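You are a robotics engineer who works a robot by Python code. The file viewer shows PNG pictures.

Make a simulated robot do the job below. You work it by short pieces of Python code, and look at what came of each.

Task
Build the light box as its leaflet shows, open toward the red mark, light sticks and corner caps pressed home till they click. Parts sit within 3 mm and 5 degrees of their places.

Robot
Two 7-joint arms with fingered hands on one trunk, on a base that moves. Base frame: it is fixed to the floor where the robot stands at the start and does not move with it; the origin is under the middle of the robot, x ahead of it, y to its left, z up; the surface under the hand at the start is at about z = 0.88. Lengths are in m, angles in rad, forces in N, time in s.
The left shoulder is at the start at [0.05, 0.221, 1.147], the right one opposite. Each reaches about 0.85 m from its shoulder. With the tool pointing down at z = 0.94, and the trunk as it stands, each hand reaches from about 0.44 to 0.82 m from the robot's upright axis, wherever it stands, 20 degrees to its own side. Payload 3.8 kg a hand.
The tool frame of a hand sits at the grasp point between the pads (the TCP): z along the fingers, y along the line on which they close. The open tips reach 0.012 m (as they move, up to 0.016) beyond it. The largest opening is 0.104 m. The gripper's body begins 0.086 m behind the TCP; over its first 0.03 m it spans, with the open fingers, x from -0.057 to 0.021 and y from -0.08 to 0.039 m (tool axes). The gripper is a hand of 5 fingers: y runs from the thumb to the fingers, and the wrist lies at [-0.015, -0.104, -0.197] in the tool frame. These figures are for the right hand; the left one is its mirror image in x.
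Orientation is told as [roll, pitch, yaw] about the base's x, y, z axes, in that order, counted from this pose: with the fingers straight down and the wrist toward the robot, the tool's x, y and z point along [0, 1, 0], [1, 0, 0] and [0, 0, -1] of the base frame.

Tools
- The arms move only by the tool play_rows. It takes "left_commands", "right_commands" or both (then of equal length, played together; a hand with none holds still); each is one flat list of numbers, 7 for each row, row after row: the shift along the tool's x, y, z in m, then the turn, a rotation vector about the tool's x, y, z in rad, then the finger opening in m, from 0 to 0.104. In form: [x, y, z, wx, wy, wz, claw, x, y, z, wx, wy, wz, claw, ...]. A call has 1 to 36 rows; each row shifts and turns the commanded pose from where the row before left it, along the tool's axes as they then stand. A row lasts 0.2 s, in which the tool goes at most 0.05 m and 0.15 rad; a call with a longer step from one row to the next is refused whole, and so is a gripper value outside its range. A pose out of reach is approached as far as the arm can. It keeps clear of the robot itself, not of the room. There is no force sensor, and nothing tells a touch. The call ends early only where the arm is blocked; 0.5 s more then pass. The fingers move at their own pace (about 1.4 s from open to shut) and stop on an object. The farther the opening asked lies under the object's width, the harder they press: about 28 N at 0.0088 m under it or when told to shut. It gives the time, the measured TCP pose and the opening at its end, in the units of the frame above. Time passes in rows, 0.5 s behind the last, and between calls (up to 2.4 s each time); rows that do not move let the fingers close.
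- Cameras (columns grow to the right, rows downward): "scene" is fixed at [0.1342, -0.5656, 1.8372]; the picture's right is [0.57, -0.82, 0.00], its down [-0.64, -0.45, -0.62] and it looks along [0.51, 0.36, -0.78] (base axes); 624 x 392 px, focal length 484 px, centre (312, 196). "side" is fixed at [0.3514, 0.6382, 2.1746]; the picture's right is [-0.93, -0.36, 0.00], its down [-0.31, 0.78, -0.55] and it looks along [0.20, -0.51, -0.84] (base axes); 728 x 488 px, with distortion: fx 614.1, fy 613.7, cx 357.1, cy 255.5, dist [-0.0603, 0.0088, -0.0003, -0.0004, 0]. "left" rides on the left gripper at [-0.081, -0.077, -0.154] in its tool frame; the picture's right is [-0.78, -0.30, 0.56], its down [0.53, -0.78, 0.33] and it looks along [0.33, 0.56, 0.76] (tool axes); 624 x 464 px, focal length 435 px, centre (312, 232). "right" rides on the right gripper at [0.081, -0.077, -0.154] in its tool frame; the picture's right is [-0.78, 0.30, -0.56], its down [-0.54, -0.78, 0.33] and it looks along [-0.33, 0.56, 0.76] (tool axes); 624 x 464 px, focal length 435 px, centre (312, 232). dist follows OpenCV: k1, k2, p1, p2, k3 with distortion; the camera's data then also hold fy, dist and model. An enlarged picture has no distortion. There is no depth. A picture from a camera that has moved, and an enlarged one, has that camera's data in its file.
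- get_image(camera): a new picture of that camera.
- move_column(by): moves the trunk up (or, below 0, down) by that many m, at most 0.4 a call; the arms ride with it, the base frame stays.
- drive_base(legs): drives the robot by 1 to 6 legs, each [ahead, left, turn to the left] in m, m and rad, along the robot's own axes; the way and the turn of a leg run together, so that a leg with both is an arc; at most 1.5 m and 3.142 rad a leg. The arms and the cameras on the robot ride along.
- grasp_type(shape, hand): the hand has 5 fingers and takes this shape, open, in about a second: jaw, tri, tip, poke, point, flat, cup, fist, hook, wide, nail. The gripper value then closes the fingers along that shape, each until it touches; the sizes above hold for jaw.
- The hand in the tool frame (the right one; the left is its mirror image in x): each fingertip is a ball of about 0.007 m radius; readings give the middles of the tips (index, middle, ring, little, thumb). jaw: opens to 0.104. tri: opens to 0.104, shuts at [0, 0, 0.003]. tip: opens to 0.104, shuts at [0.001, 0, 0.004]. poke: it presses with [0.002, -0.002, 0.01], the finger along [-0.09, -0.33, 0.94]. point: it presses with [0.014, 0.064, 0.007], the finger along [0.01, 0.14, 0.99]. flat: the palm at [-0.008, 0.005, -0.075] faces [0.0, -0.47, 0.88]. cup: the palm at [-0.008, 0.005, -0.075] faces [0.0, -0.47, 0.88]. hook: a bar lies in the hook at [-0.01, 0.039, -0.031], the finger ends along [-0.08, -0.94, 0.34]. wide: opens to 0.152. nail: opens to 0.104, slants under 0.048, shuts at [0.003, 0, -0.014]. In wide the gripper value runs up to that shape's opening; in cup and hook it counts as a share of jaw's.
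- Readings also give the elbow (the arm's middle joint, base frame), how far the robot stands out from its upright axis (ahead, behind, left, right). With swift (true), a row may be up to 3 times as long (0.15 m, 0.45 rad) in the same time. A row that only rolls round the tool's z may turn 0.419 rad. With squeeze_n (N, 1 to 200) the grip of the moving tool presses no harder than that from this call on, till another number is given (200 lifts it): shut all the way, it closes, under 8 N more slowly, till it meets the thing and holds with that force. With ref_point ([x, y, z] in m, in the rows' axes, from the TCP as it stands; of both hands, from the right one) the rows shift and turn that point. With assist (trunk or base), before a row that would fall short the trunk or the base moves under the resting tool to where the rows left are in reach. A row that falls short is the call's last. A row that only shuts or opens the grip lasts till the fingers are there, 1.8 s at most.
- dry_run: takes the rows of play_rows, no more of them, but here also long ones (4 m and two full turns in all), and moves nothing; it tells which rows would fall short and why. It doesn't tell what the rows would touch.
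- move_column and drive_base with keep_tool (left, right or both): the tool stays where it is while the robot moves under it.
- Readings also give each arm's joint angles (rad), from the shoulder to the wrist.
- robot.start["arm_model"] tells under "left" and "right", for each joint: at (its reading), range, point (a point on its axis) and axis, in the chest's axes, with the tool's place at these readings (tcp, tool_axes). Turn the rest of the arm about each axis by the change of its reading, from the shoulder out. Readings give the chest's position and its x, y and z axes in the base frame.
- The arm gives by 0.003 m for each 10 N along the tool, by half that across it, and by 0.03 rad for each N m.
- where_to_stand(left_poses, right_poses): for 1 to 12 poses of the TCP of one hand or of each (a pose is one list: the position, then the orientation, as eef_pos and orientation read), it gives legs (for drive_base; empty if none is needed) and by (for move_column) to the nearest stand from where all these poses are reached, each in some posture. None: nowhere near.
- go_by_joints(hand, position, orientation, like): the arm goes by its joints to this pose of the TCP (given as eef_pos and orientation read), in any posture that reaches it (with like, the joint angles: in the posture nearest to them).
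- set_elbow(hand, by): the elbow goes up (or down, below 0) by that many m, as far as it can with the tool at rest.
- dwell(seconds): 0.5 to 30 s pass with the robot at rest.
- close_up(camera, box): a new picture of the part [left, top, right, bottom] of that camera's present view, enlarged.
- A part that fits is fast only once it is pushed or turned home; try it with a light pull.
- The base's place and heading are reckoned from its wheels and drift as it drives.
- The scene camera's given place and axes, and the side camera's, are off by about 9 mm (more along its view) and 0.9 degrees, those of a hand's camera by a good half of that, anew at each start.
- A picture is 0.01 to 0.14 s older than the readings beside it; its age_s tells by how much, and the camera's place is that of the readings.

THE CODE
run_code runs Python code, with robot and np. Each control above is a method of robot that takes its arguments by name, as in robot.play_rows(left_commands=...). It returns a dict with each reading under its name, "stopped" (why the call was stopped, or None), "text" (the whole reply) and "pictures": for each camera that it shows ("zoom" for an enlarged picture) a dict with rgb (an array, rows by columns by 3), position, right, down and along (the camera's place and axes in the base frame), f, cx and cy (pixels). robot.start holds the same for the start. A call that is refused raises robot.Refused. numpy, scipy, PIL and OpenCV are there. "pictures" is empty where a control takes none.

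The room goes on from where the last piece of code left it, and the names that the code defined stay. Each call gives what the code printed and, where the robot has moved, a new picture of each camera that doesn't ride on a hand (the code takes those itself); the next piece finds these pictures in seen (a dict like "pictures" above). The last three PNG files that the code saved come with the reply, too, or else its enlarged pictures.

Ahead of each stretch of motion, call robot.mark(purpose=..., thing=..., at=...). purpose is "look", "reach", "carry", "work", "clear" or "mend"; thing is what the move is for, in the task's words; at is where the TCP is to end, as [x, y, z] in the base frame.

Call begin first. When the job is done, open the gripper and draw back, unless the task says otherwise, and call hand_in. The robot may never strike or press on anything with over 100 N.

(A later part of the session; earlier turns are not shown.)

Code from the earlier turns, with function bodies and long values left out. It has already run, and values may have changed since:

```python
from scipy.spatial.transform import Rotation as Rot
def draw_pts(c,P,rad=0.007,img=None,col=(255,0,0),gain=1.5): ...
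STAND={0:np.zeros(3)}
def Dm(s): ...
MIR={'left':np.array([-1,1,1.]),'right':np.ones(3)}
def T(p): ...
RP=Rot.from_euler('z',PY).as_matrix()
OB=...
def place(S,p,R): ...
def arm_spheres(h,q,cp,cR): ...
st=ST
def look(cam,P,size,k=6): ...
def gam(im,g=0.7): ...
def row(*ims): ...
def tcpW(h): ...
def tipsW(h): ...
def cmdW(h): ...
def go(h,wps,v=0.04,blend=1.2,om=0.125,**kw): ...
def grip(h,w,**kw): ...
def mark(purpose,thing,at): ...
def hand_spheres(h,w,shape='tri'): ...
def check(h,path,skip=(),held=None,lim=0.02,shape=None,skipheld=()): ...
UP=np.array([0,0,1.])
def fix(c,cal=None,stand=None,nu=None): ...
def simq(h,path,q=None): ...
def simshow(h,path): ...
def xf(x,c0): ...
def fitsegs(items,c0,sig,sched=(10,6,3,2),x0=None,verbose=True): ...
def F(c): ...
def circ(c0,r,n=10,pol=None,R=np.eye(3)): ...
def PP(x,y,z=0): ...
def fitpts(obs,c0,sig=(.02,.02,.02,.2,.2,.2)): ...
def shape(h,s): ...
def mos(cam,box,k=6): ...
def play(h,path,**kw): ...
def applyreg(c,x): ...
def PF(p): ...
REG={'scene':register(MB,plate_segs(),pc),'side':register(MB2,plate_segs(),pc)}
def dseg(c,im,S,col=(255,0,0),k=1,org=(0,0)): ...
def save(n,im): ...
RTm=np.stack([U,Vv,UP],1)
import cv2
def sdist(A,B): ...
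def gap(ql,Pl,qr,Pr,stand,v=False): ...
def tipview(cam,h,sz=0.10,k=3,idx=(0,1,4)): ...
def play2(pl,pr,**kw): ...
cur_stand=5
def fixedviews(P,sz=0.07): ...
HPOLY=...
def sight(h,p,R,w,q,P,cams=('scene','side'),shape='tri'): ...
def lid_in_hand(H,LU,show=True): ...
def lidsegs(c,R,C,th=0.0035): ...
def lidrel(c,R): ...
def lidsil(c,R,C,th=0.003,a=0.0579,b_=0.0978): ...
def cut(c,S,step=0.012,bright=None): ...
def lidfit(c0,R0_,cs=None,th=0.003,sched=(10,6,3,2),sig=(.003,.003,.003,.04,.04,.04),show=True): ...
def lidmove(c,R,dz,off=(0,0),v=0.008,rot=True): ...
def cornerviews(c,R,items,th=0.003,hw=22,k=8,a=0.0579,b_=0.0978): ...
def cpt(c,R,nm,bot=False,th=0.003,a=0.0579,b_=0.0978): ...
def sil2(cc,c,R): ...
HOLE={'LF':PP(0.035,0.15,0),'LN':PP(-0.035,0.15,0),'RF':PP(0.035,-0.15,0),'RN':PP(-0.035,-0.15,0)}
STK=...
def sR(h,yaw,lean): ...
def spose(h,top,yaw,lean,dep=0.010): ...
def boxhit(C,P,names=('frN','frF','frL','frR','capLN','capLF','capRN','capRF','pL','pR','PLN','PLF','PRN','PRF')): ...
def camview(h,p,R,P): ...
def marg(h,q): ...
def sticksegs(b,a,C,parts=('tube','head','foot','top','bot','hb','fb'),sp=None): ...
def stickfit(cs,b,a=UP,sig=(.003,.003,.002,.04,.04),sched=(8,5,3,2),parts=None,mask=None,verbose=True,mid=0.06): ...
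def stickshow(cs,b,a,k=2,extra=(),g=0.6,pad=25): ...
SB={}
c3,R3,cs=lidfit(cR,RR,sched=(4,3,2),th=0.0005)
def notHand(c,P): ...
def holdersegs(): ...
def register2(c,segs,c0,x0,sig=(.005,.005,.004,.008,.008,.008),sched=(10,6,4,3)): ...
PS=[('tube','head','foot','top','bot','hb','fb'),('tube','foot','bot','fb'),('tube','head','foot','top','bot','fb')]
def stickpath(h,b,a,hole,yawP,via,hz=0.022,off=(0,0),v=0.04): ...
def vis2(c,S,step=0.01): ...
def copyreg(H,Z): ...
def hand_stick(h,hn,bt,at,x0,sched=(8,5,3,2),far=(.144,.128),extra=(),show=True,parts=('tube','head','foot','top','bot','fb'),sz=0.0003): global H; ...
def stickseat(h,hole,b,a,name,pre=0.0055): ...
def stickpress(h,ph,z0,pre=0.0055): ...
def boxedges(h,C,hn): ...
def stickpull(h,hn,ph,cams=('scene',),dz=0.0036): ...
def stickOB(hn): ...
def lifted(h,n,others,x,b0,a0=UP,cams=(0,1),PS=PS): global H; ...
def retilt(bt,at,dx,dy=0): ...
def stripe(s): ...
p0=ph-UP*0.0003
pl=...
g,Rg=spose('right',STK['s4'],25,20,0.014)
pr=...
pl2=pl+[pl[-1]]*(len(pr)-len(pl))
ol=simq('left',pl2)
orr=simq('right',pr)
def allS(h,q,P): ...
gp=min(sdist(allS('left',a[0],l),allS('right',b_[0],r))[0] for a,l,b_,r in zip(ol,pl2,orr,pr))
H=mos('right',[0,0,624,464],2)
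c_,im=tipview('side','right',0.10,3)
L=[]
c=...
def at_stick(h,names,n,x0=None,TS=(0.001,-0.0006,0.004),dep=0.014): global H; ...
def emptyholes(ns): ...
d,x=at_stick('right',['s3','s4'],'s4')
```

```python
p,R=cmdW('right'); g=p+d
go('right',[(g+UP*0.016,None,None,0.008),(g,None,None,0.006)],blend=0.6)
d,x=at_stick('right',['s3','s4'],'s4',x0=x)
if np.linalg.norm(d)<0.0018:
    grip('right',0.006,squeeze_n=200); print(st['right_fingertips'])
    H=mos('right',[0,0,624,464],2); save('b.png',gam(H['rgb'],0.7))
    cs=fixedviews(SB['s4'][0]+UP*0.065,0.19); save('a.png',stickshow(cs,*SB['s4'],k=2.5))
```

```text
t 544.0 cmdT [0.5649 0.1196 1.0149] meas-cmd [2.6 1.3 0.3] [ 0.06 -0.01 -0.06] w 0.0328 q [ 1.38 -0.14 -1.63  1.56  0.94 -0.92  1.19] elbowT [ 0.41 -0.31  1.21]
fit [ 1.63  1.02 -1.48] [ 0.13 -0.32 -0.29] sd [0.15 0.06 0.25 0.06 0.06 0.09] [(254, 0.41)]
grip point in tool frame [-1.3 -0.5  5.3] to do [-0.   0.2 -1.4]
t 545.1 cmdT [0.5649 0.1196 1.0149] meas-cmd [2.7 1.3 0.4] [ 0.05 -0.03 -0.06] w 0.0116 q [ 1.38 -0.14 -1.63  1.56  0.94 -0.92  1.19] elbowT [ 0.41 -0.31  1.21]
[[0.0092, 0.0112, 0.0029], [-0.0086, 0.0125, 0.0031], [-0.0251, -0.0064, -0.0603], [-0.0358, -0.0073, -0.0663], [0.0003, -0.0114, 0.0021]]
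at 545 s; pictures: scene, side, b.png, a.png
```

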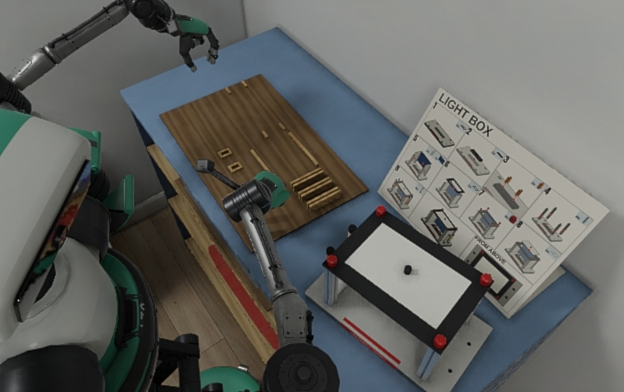

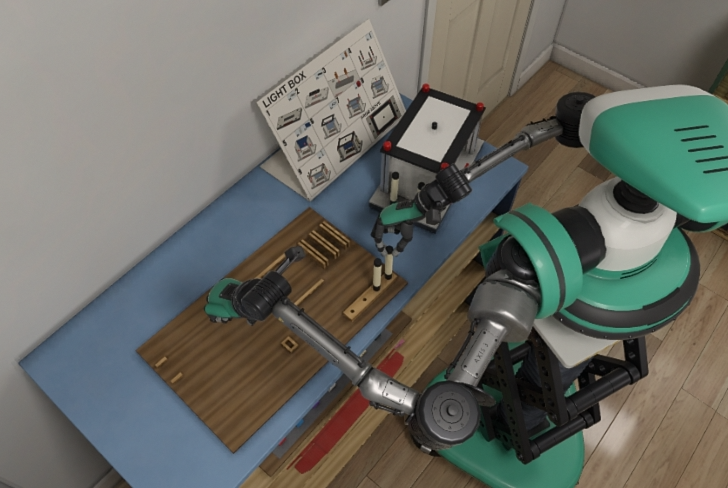

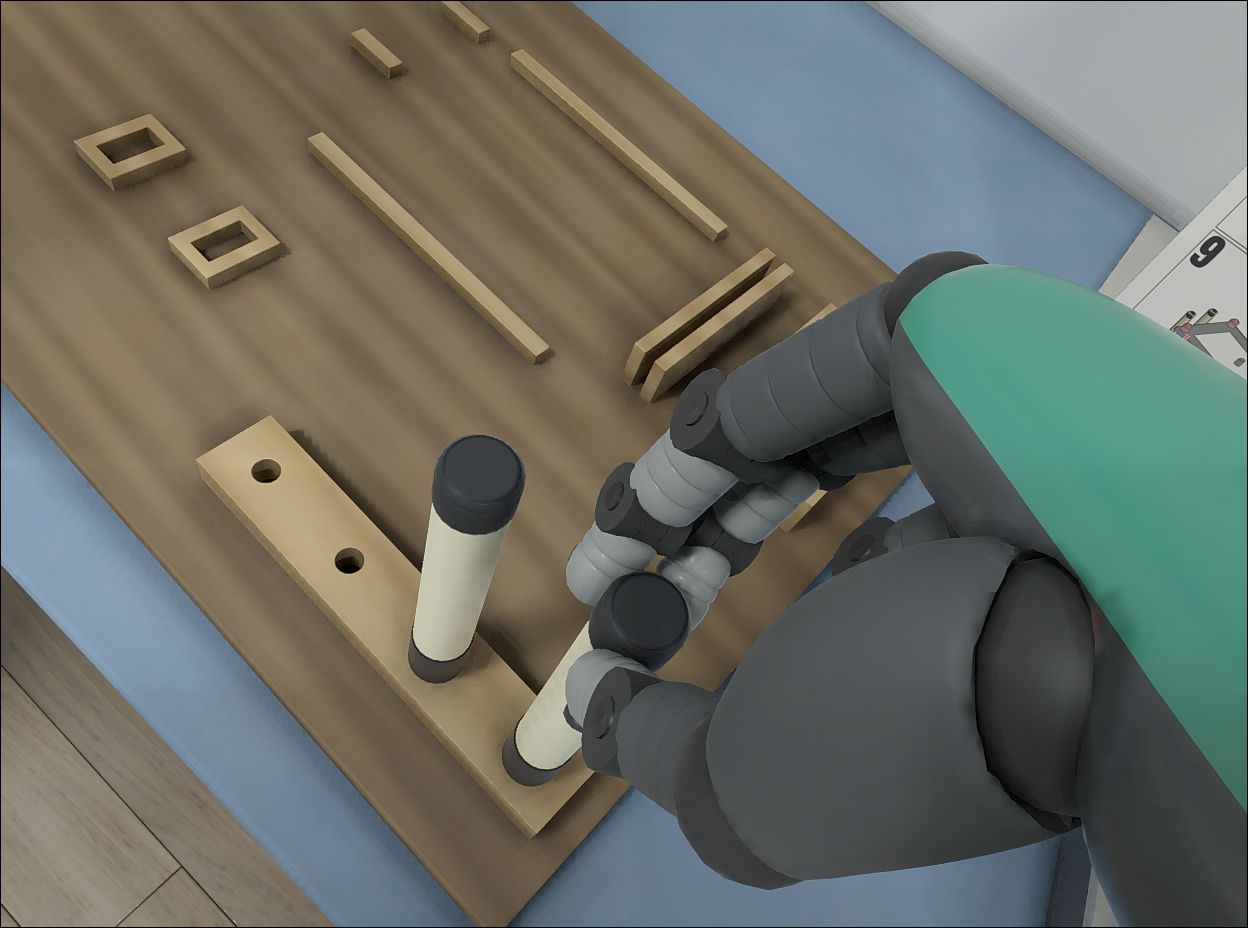

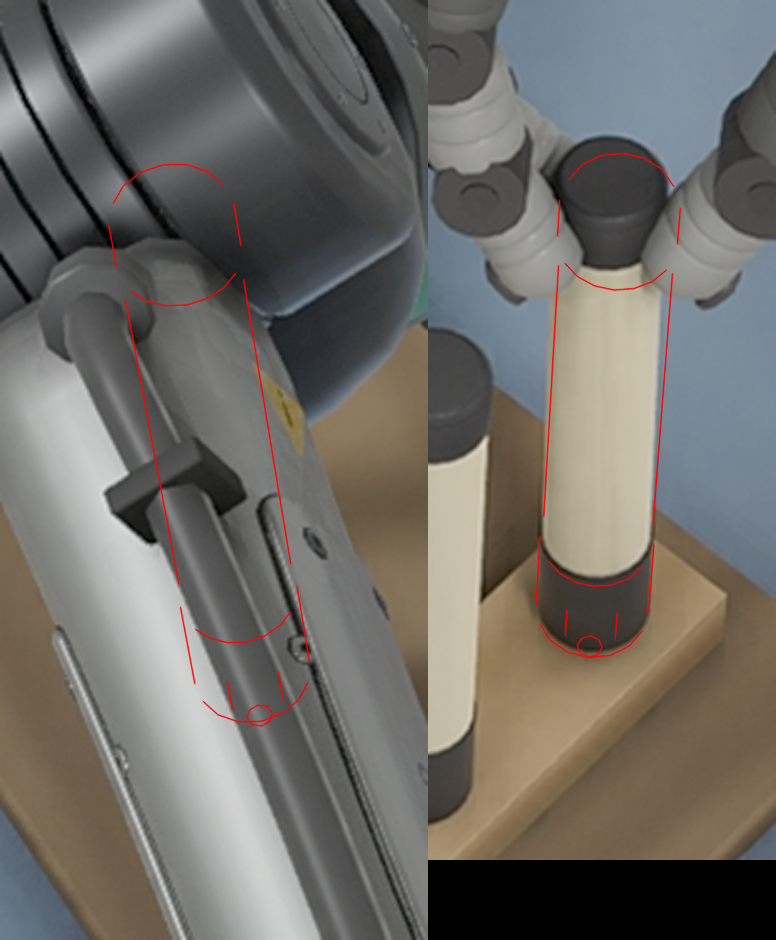

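```python
OB.pop('s4',None); p,R=cmdW('right')
mark('carry','third light stick',HOLE['RF']+UP*0.11)
go('right',[(p+UP*0.018,None,None,0.007),(p+UP*0.042,None,None,0.014)],blend=0.7); print(st['right_fingertips'])
def lifted(h,n,others,holes,x,b0,a0=UP,cams=(1,)):
    global H
    cs=fixedviews(b0+UP*0.06,0.20); H=mos(h,[0,0,624,464],3); p,R=tcpW(h); f0=fix(H)
    xr=register2(H,sum([sticksegs(*SB[k],f0['position']) for k in others],[])+emptyholes(holes)*3+(holdersegs() if not others else []),STK[n],x,sig=(.004,.004,.003,.004,.004,.004))
    b,a=stickfit([H],b0,a0,sig=(.003,.003,.0005,.05,.05),sched=(22,14,6,3),parts=PS[2:],verbose=False)
    b,a=stickfit([cs[i] for i in cams]+[H],b,a,sched=(6,4,2),parts=[PS[0] for i in cams]+PS[2:]); print(T(b),T(b+a*0.12),np.degrees(RTm.T@a)[:2])
    save('a.png',row(stickshow([cs[i] for i in cams],b,a,k=2.5),stickshow([H],b,a,k=1.3)))
    M=Rot.from_rotvec(xr[3:]).as_matrix(); bt=R.T@(STK[n]+xr[:3]+M@(b-STK[n])-p); at=R.T@M@a; print('in tool',(bt*1000).round(1))
    return b,a,bt,at
b2,a2,bt,at=lifted('right','s4',['s3'],['s1','s2'],x,SB['s4'][0]+UP*0.044)
```

```text
t 546.7 cmdT [0.5649 0.1196 1.0569] meas-cmd [2.  1.6 0.5] [ 0.11  0.06 -0.07] w 0.0123 q [ 1.44 -0.14 -1.56  1.59  1.01 -0.99  1.17] elbowT [ 0.41 -0.31  1.23]
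[[0.0079, 0.0107, 0.0032], [-0.0105, 0.013, 0.0027], [-0.025, -0.0049, -0.0654], [-0.0369, -0.0055, -0.0703], [0.0005, -0.0113, 0.0018]]
fit [ 2.37  0.22 -1.68] [ 0.13 -0.26 -0.09] sd [0.2  0.07 0.44 0.05 0.06 0.11] [(230, 0.41)]
fit [ 0.   -0.   -0.01] [ 0.  0. -0.] sd [0.07 0.04 0.19 0.05 0.06 0.01] [(99, 0.38), (128, 0.2)]
[0.5609 0.1242 0.9478] [0.5664 0.1181 1.0675] [ 2.6344 -2.9273]
in tool [-32.8   0.5 106.1]
at 547 s; pictures: scene, side, a.png
```

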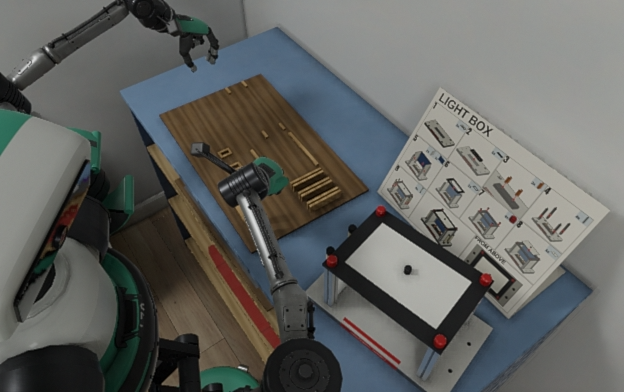

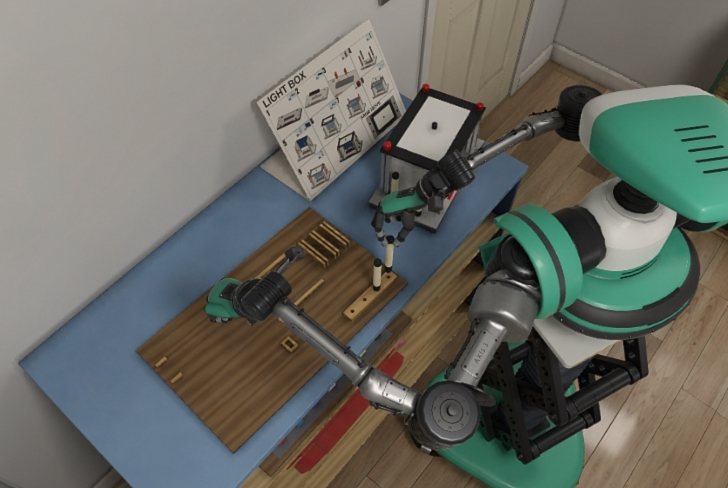

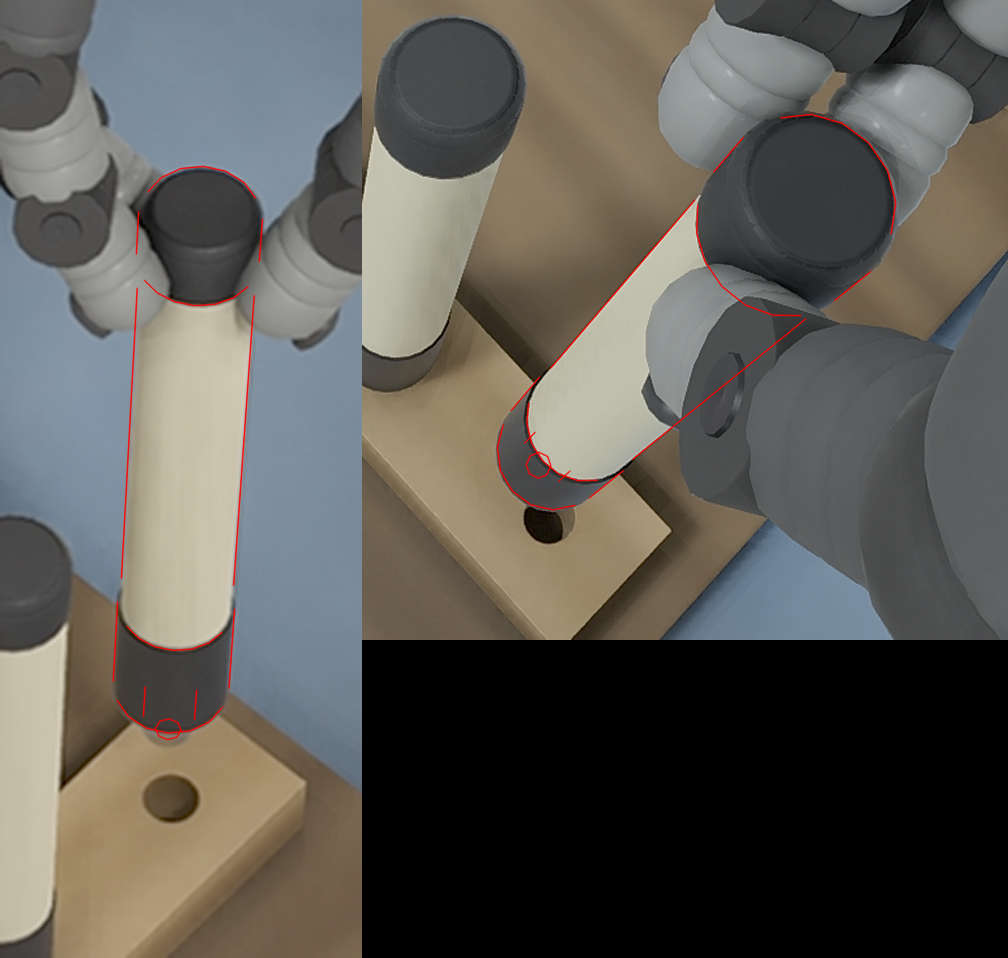

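```python
via=[([0.548,0.05,1.085],0.1),([0.535,-0.11,1.11],0.3),([0.585,-0.31,1.11],0.6),([0.635,-0.40,1.095],0.8),([0.73,-0.40,1.07],1.0)]
pa,bl,al,held=stickpath('right',b2,a2,HOLE['RF'],14,via,off=(4,-3),v=0.042)
check('right',pa,held=held,lim=0.04); simshow('right',pa); print(T(pa[-1][0])); o=simq('right',pa)
print(sight('right',pa[-1][0],pa[-1][1],0.012,o[-1][0],HOLE['RF']+UP*0.005),sight('right',pa[-1][0],pa[-1][1],0.012,o[-1][0],HOLE['RF']+UP*0.04)); print(OB['table'][2],T(OB['table'][0]))
```

```text
23 rows; near: {'s3': (32.7, 0), 'held-s3': (21.4, 0), 'held-holder': (30.6, 0), 'capLN': (36.8, 6), 'PLN': (38.0, 6), 'capRN': (28.6, 13), 'PRN': (29.8, 13), 'held-frN': (29.0, 13), 'held-frR': (19.4, 22), 'frN': (33.1, 14), 'frR': (13.8, 22), 'held-PRN': (32.8, 13), 'held-capRN': (33.5, 13), 'held-plate': (9.0, 22), 'frF': (13.9, 22), 'PRF': (17.2, 22), 'capRF': (19.2, 22), 'pR': (21.0, 22), 'held-frF': (22.4, 22), 'held-table': (31.9, 22), 'held-pR': (27.0, 22), 'held-PRF': (29.5, 22), 'held-capRF': (35.8, 22), 'pB': (34.5, 22)}
sim: err 0.0001 arm near {} end q [ 1.42  0.34 -1.35  0.82  1.73 -0.95 -0.17] margins [1.48 0.28 1.01 0.37 1.1  0.95 1.82] elbow end [ 0.364 -0.444  1.231]
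[ 0.7817 -0.3438  1.0394]
{'scene': 7.6, 'side': 78.0} {'scene': 10.7, 'side': 54.3}
[0.3    0.6403 0.4482] [0.8061 0.2252 0.4367]
at 547 s; pictures: none, as the robot has not moved
```

```python
play('right',pa); print(st['right_fingertips'])
hole=HOLE['RF']; H=mos('right',[0,0,624,464],3); p,R=tcpW('right')
im=dseg(H,gam(H['rgb'],0.7).copy(),sticksegs(p+R@bt,R@at,fix(H)['position']))
dseg(H,im,circ(hole,0.0045,12)+boxedges('right',fix(H)['position'],'RF'),(0,255,0))
save('b.png',cv2.resize(im,None,fx=0.75,fy=0.75,interpolation=cv2.INTER_AREA))
c=look('scene',hole+UP*0.07,0.16); applyreg(c,REG['scene']); save('a.png',stickshow([c],p+R@bt,R@at,k=2.5,extra=circ(hole,0.0045,16)))
```

```text
t 551.7 cmdT [ 0.7817 -0.3438  1.0394] meas-cmd [ 3.8  2.1 -0.3] [0.25 0.05 0.28] w 0.0114 q [ 1.4   0.32 -1.31  0.79  1.69 -0.96 -0.19] elbowT [ 0.37 -0.44  1.23]
[[0.0084, 0.0101, 0.0031], [-0.0093, 0.0132, 0.0035], [-0.025, -0.0049, -0.0654], [-0.0369, -0.0055, -0.0703], [0.0005, -0.0113, 0.0018]]
at 552 s; pictures: scene, side, b.png, a.png
```

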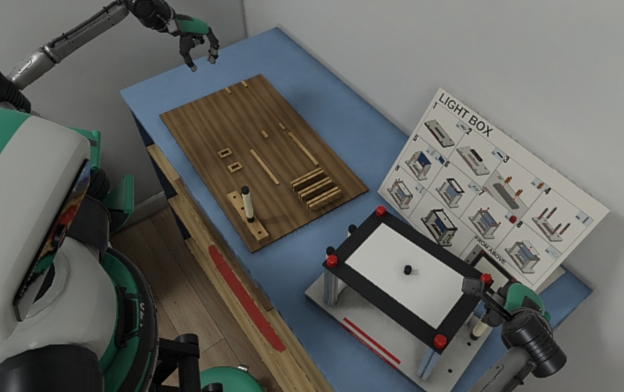

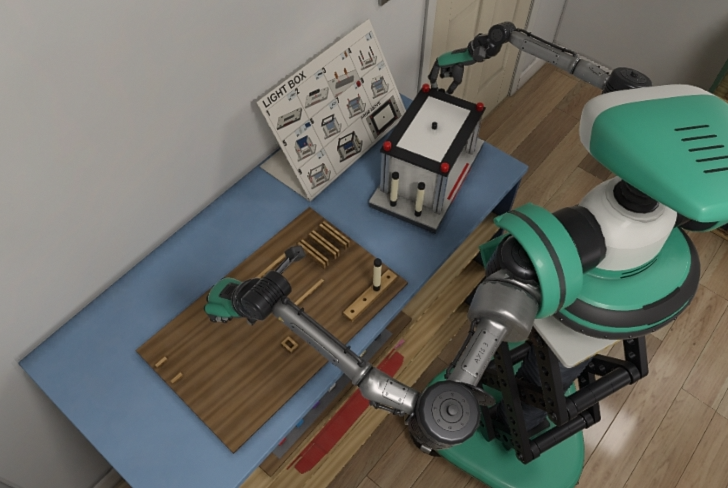

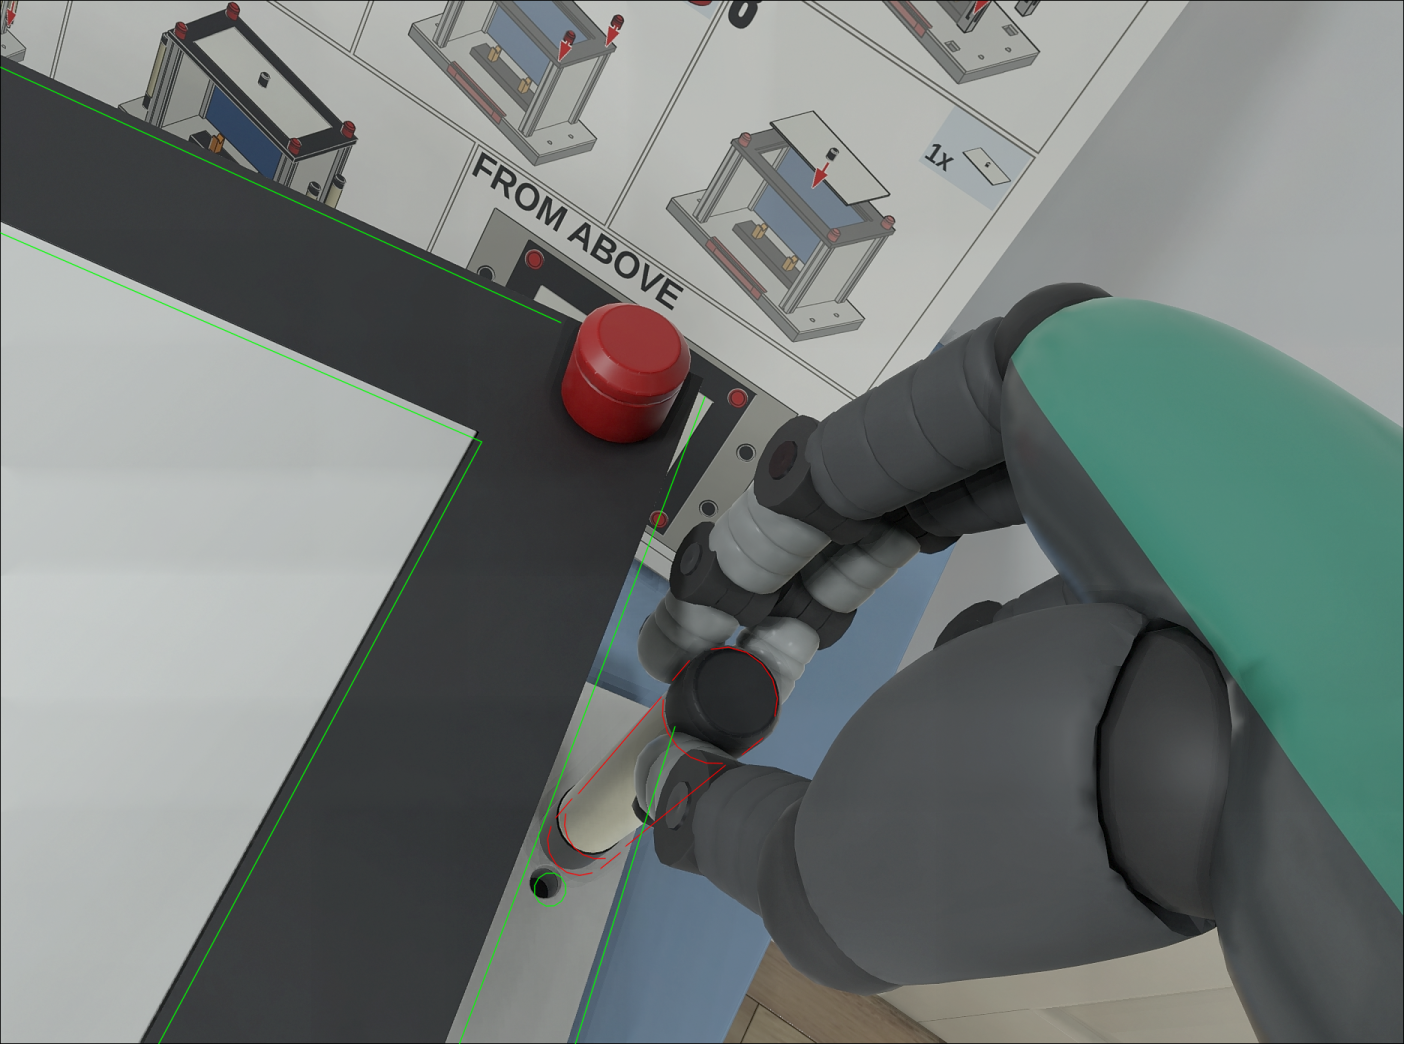

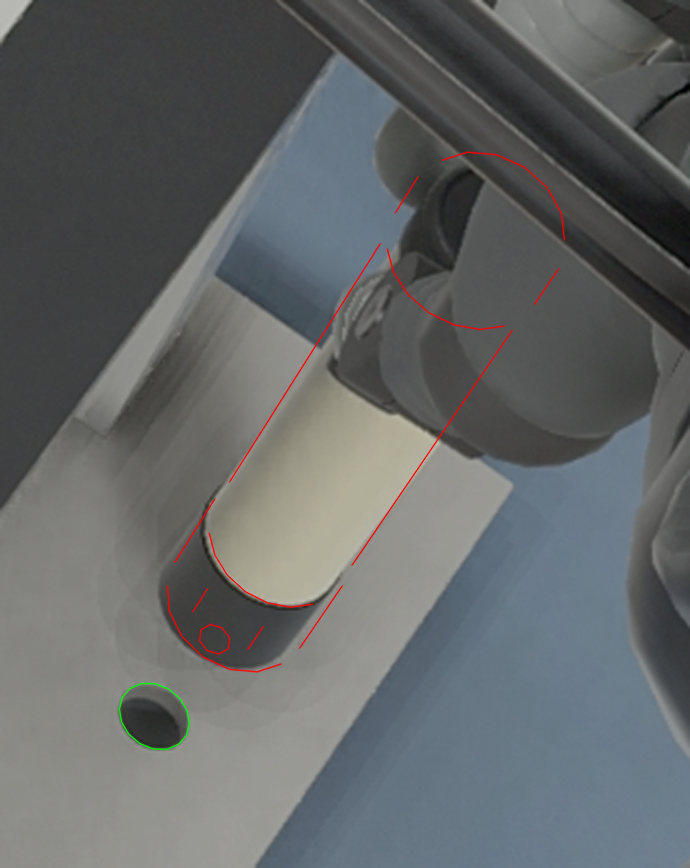

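```python
H.pop('_f',None); xg2=fitpts([(H,cpt(c3,R3,'FR',a=.0576,b_=.0976),np.array([476,432])/0.75),(H,hole,np.array([545,884])/0.75)],hole,sig=(.003,.003,.003,.003,.003,.003)); print(xg2)
hc=[(s[0],s[1],(hole,-1)) for s in circ(hole,0.00445,8)]
bt,at=retilt(bt,at,0.0015,0.0015)
b,a,bt,at,xh=hand_stick('right','RF',bt,at,xg2,sched=(10,6,3,2),far=(.15,.133),extra=hc*4,sz=0.00008)
def scenecheck(b,a,hole,Hh=True,parts=('tube','foot','bot','fb'),zmax=75):
    c=look('scene',hole+UP*0.05,0.13); applyreg(c,REG['scene']); mk=lambda c,P:c['cam']!='scene' or PF(P)[2]<zmax
    b1_,a1_=stickfit([c],b,a,sig=(.003,.003,.00005,.002,.002),parts=[parts],mask=mk,sched=(5,3,2),verbose=False,mid=0.01); print('scene at that height',(RP.T@(b1_-a1_*0.011-hole)*1000).round(2))
    b2_,a2_=stickfit([c,H],b,a,parts=[parts,('tube','head','foot','top','bot','fb')],mask=mk,sched=(5,3,2),verbose=False); print('joint tip',(RP.T@(b2_-a2_*0.011-hole)*1000).round(2),np.degrees(RP.T@a2_)[:2].round(2))
    save('b.png',stickshow([c],b2_,a2_,k=2.5,extra=circ(hole,0.00445,16))); return b2_,a2_
b4,a4=scenecheck(b,a,hole)
```

```text
res [-0.2  0.   0.3 -0. ] sd [0.31 0.2  0.84 0.1  0.16 0.17]
[ 0.001   0.0016  0.0002  0.0021  0.0009 -0.0007]
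fit [1.78 1.96 0.77] [ 0.21 -0.45 -0.21] sd [0.05 0.04 0.09 0.01 0.02 0.03] [(537, 0.17)]
foot [ 9.09 -0.19 19.2 ] pin tip [9.11 0.13 7.2 ] tilt [-0.09 -1.52] in tool [-30.2   1.1 106.8]
scene at that height [9.79 0.6  8.2 ]
joint tip [8.97 0.31 9.86] [-0.43 -1.41]
at 552 s; pictures: a.png, b.png
```

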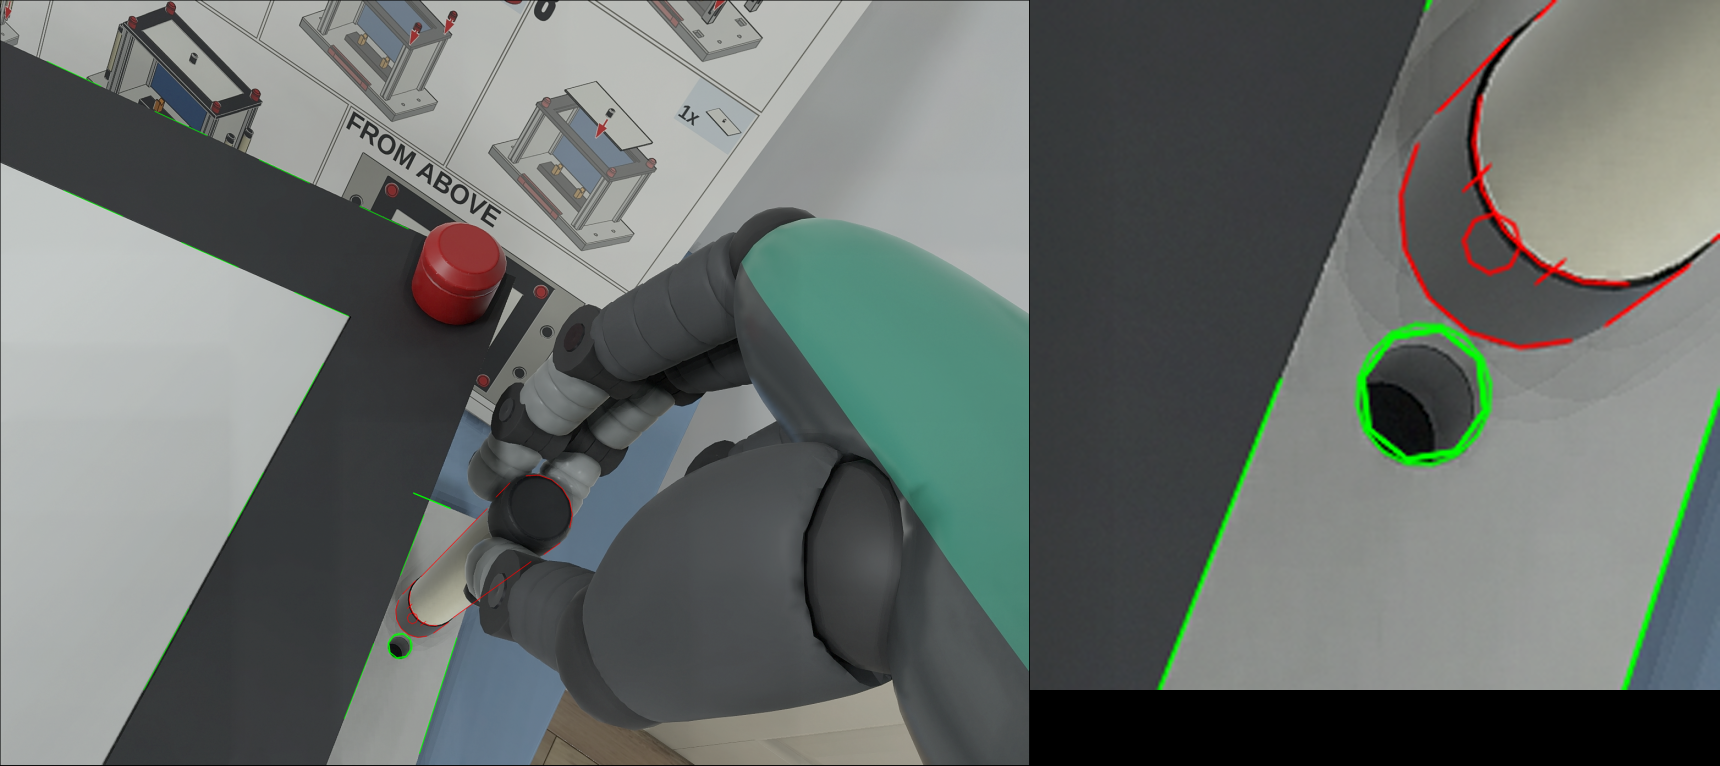

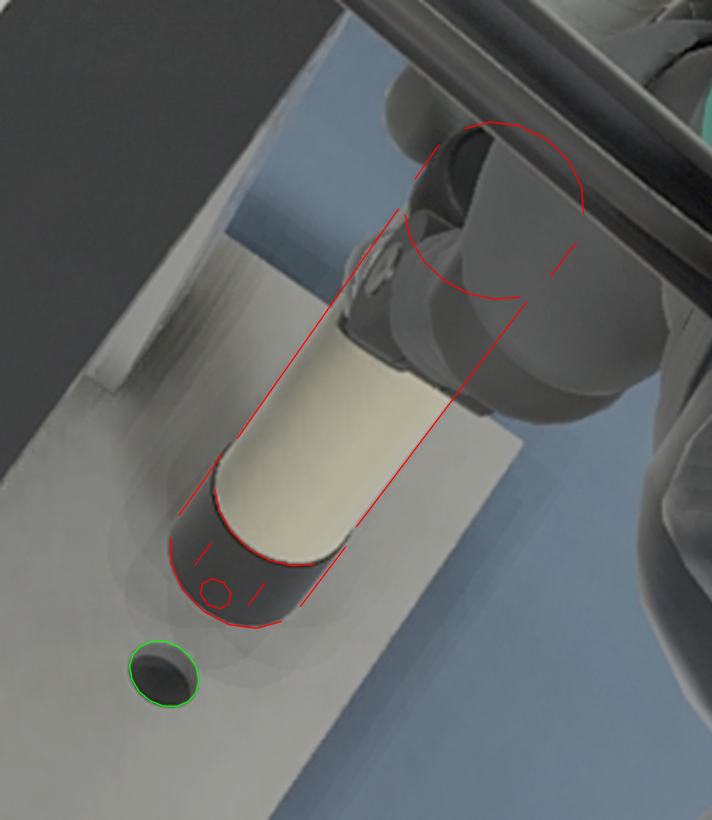

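```python
p,R=cmdW('right'); tip=b4-a4*0.011
go('right',[(p+(hole+UP*0.0028-tip),None,None,0.004)],blend=0.6); print(st['right_fingertips'])
b,a,bt,at,xh=hand_stick('right','RF',bt,at,xh,sched=(12,8,4,2),far=(.158,.146),sz=0.00008)
b4,a4=scenecheck(b,a,hole)
```

```text
t 553.1 cmdT [ 0.7731 -0.3465  1.0323] meas-cmd [ 3.5  0.7 -0.7] [0.27 0.02 0.29] w 0.0114 q [ 1.38  0.36 -1.31  0.85  1.68 -0.95 -0.17] elbowT [ 0.37 -0.45  1.22]
[[0.0084, 0.0101, 0.0031], [-0.0093, 0.0132, 0.0035], [-0.025, -0.0049, -0.0654], [-0.0369, -0.0055, -0.0703], [0.0001, -0.0106, 0.0015]]
fit [2.28 1.69 1.14] [ 0.22 -0.45 -0.13] sd [0.06 0.04 0.09 0.01 0.02 0.03] [(476, 0.15)]
foot [-0.85 -1.75 11.37] pin tip [-0.86 -1.41 -0.63] tilt [ 0.04 -1.59] in tool [-30.2   0.9 106.9]
scene at that height [-0.13 -1.19  0.37]
joint tip [-0.97 -1.35  1.79] [-0.26 -1.45]
at 553 s; pictures: scene, side, a.png, b.png
```

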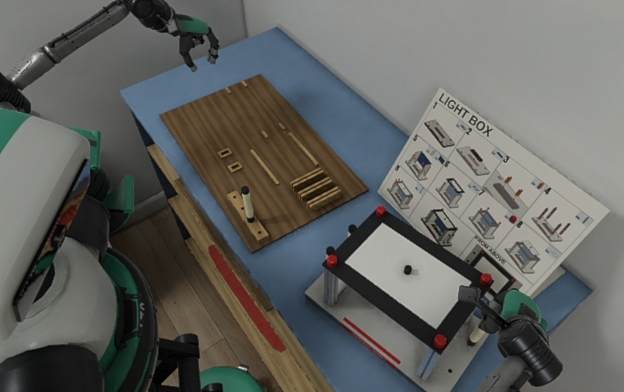

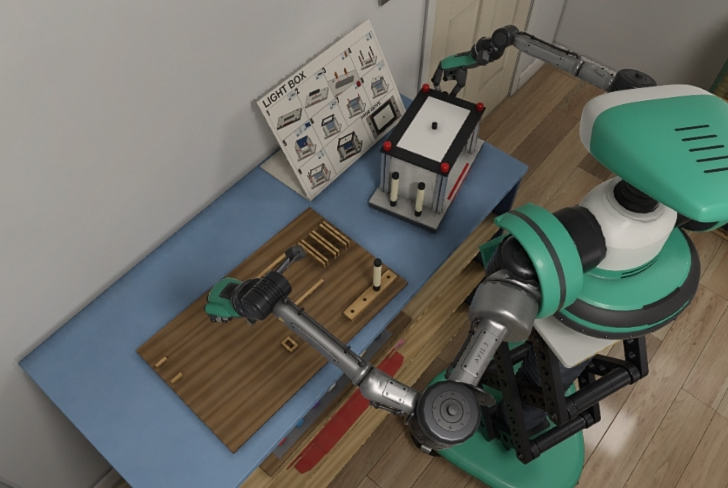

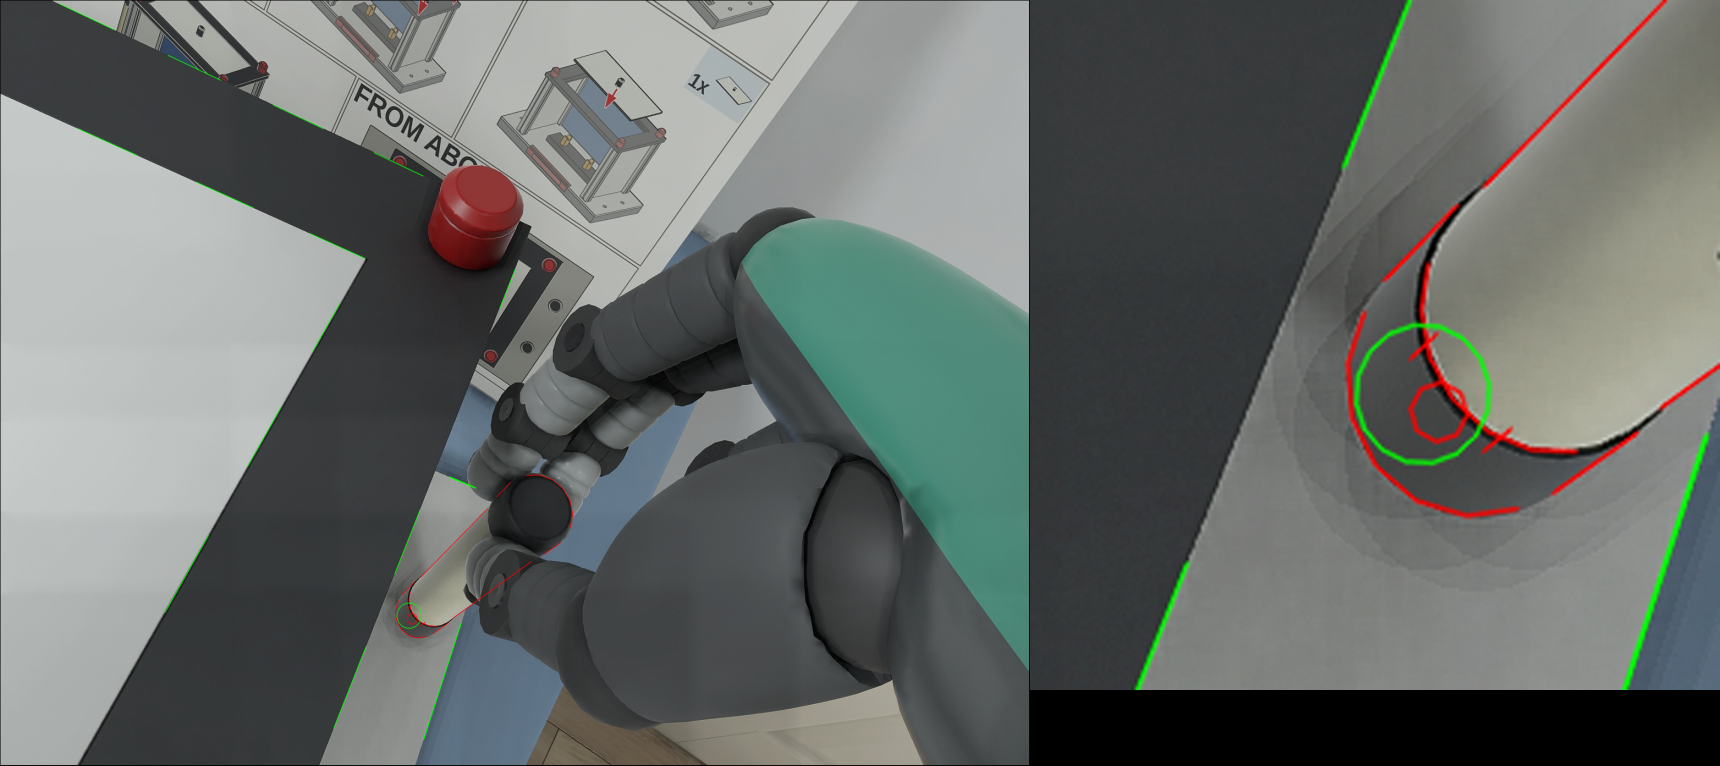

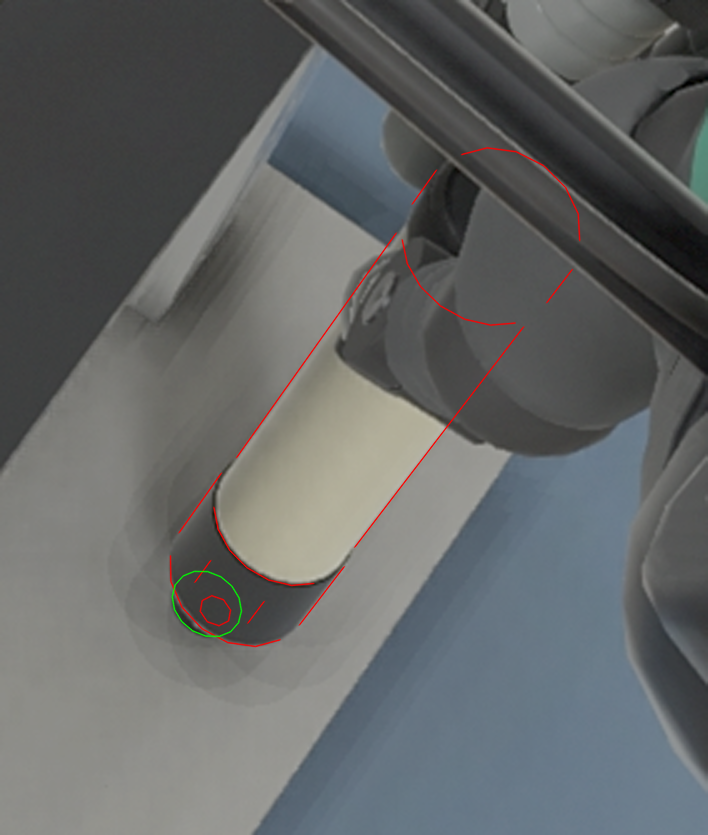

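```python
p,R=cmdW('right'); go('right',[(p+RP@np.array([0.0009,0.0014,0.0]),None,None,0.002)],blend=0.4)
b,a,bt,at,xh=hand_stick('right','RF',bt,at,xh,sched=(12,8,4,2),far=(.158,.146),sz=0.00008)
b4,a4=scenecheck(b,a,hole)
```

```text
t 554.0 cmdT [ 0.7736 -0.3449  1.0323] meas-cmd [ 3.9  1.5 -0.9] [0.26 0.04 0.25] w 0.0114 q [ 1.38  0.36 -1.31  0.85  1.68 -0.95 -0.17] elbowT [ 0.37 -0.45  1.22]
fit [ 1.83  2.89 -0.29] [ 0.2  -0.43 -0.22] sd [0.06 0.04 0.09 0.01 0.03 0.03] [(473, 0.14)]
foot [ 0.93 -0.72 12.53] pin tip [ 0.92 -0.39  0.53] tilt [ 0.04 -1.59] in tool [-30.2   0.9 106.9]
scene at that height [ 1.55 -0.14  1.53]
joint tip [ 0.78 -0.32  2.88] [-0.23 -1.46]
at 554 s; pictures: scene, side, a.png, b.png
```

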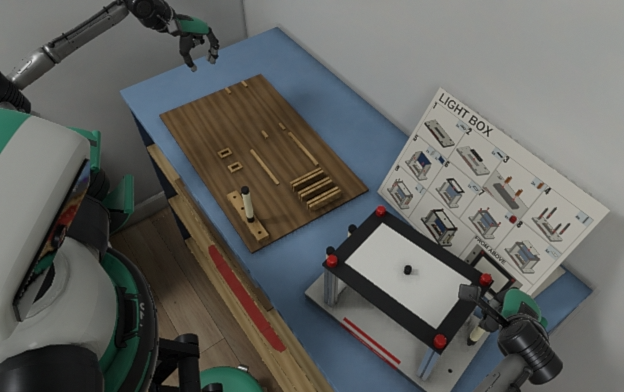

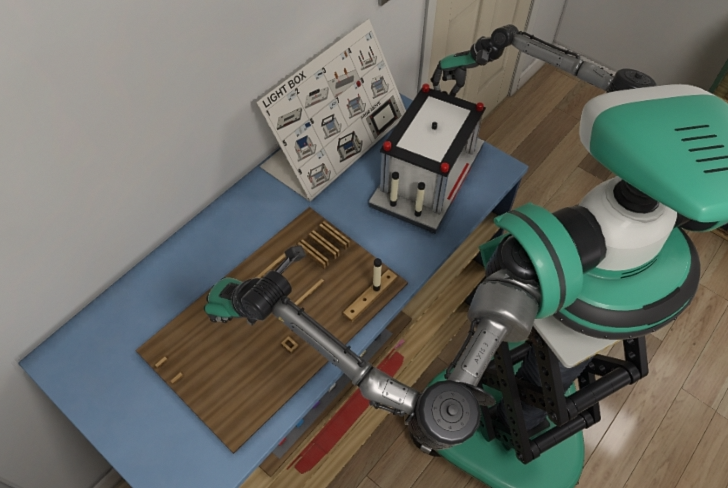

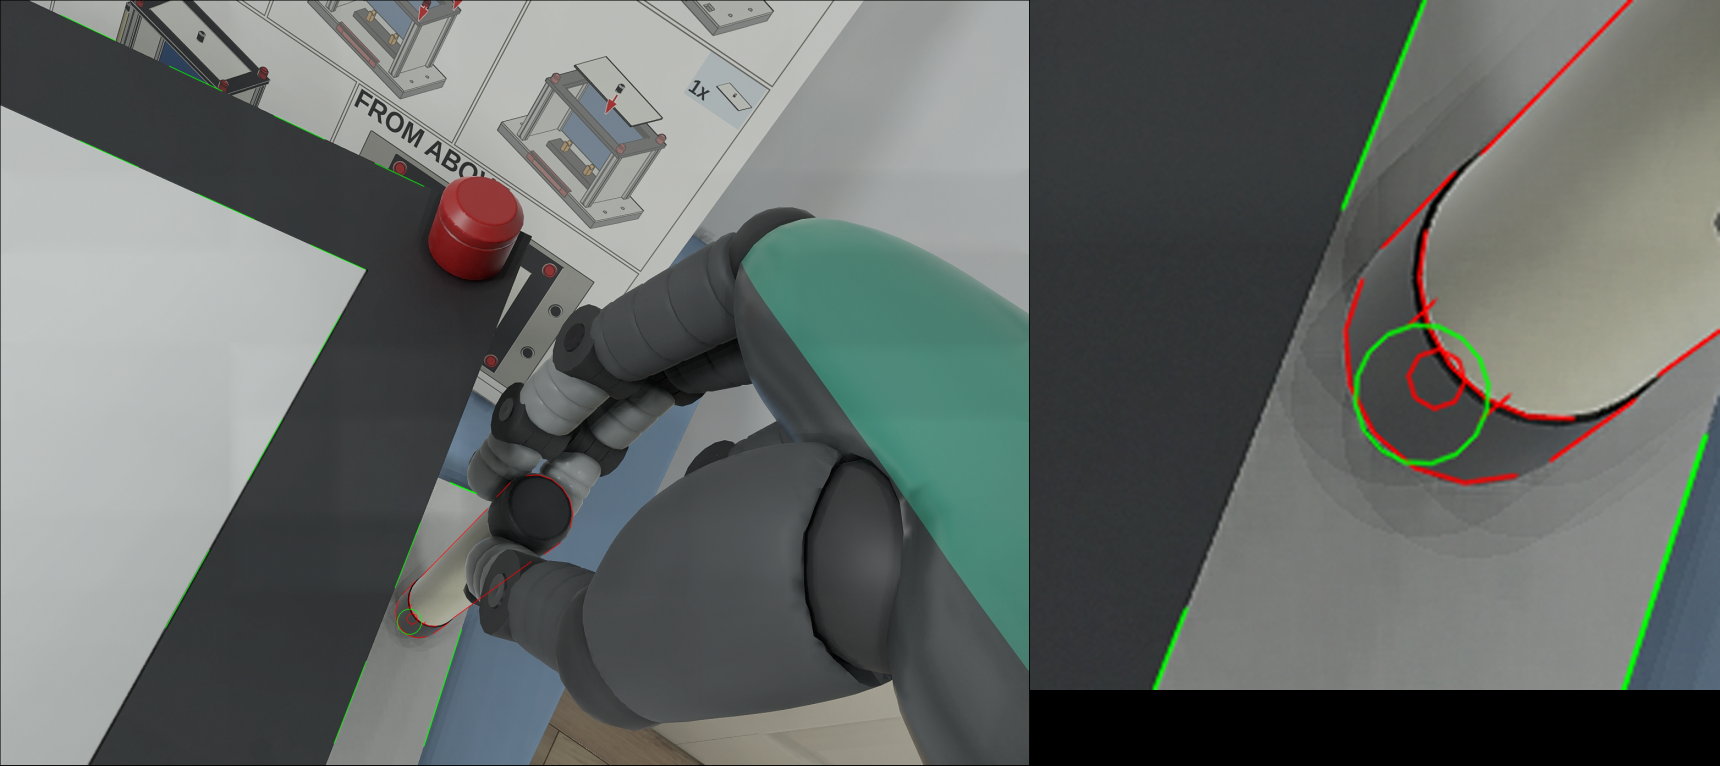

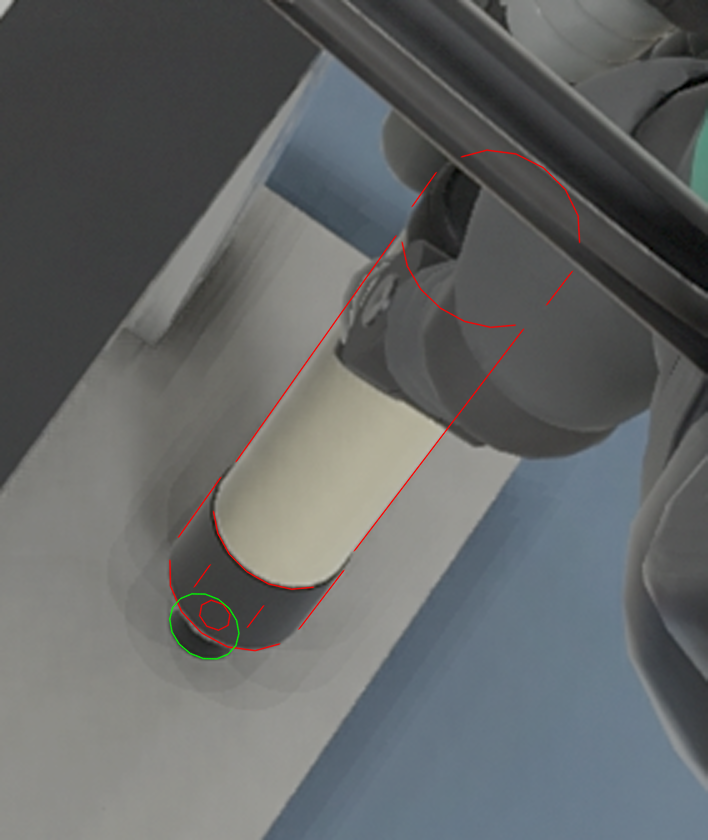

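```python
p,R=cmdW('right'); mark('work','third light stick',p-UP*0.013)
go('right',[(p+RP@np.array([-0.0003,0.0002,-0.001]),None,None,0.002),(p+RP@np.array([-0.0003,0.0002,-0.0052]),None,None,0.0025)],blend=0.35)
b,a,bt,at,xh=hand_stick('right','RF',bt,at,xh,sched=(12,8,4,2),far=(.158,.146),sz=0.00008)
b4,a4=scenecheck(b,a,hole)
```

```text
t 554.8 cmdT [ 0.7733 -0.3448  1.0271] meas-cmd [ 3.4 -0.8 -0.7] [ 0.26 -0.04  0.21] w 0.0115 q [ 1.37  0.36 -1.31  0.85  1.68 -0.94 -0.17] elbowT [ 0.36 -0.45  1.22]
fit [1.08 1.03 1.23] [-0.62 -0.44 -0.68] sd [0.1  0.07 0.17 0.07 0.03 0.1 ] [(284, 0.34)]
foot [ 1.04 -0.94  6.05] pin tip [ 1.04 -0.43 -5.94] tilt [ 0.02 -2.44] in tool [-30.2   1.1 106.9]
scene at that height [ 1.66  0.61 -4.94]
joint tip [ 1.   -0.43 -4.56] [-0.05 -2.41]
at 555 s; pictures: scene, side, a.png, b.png
```

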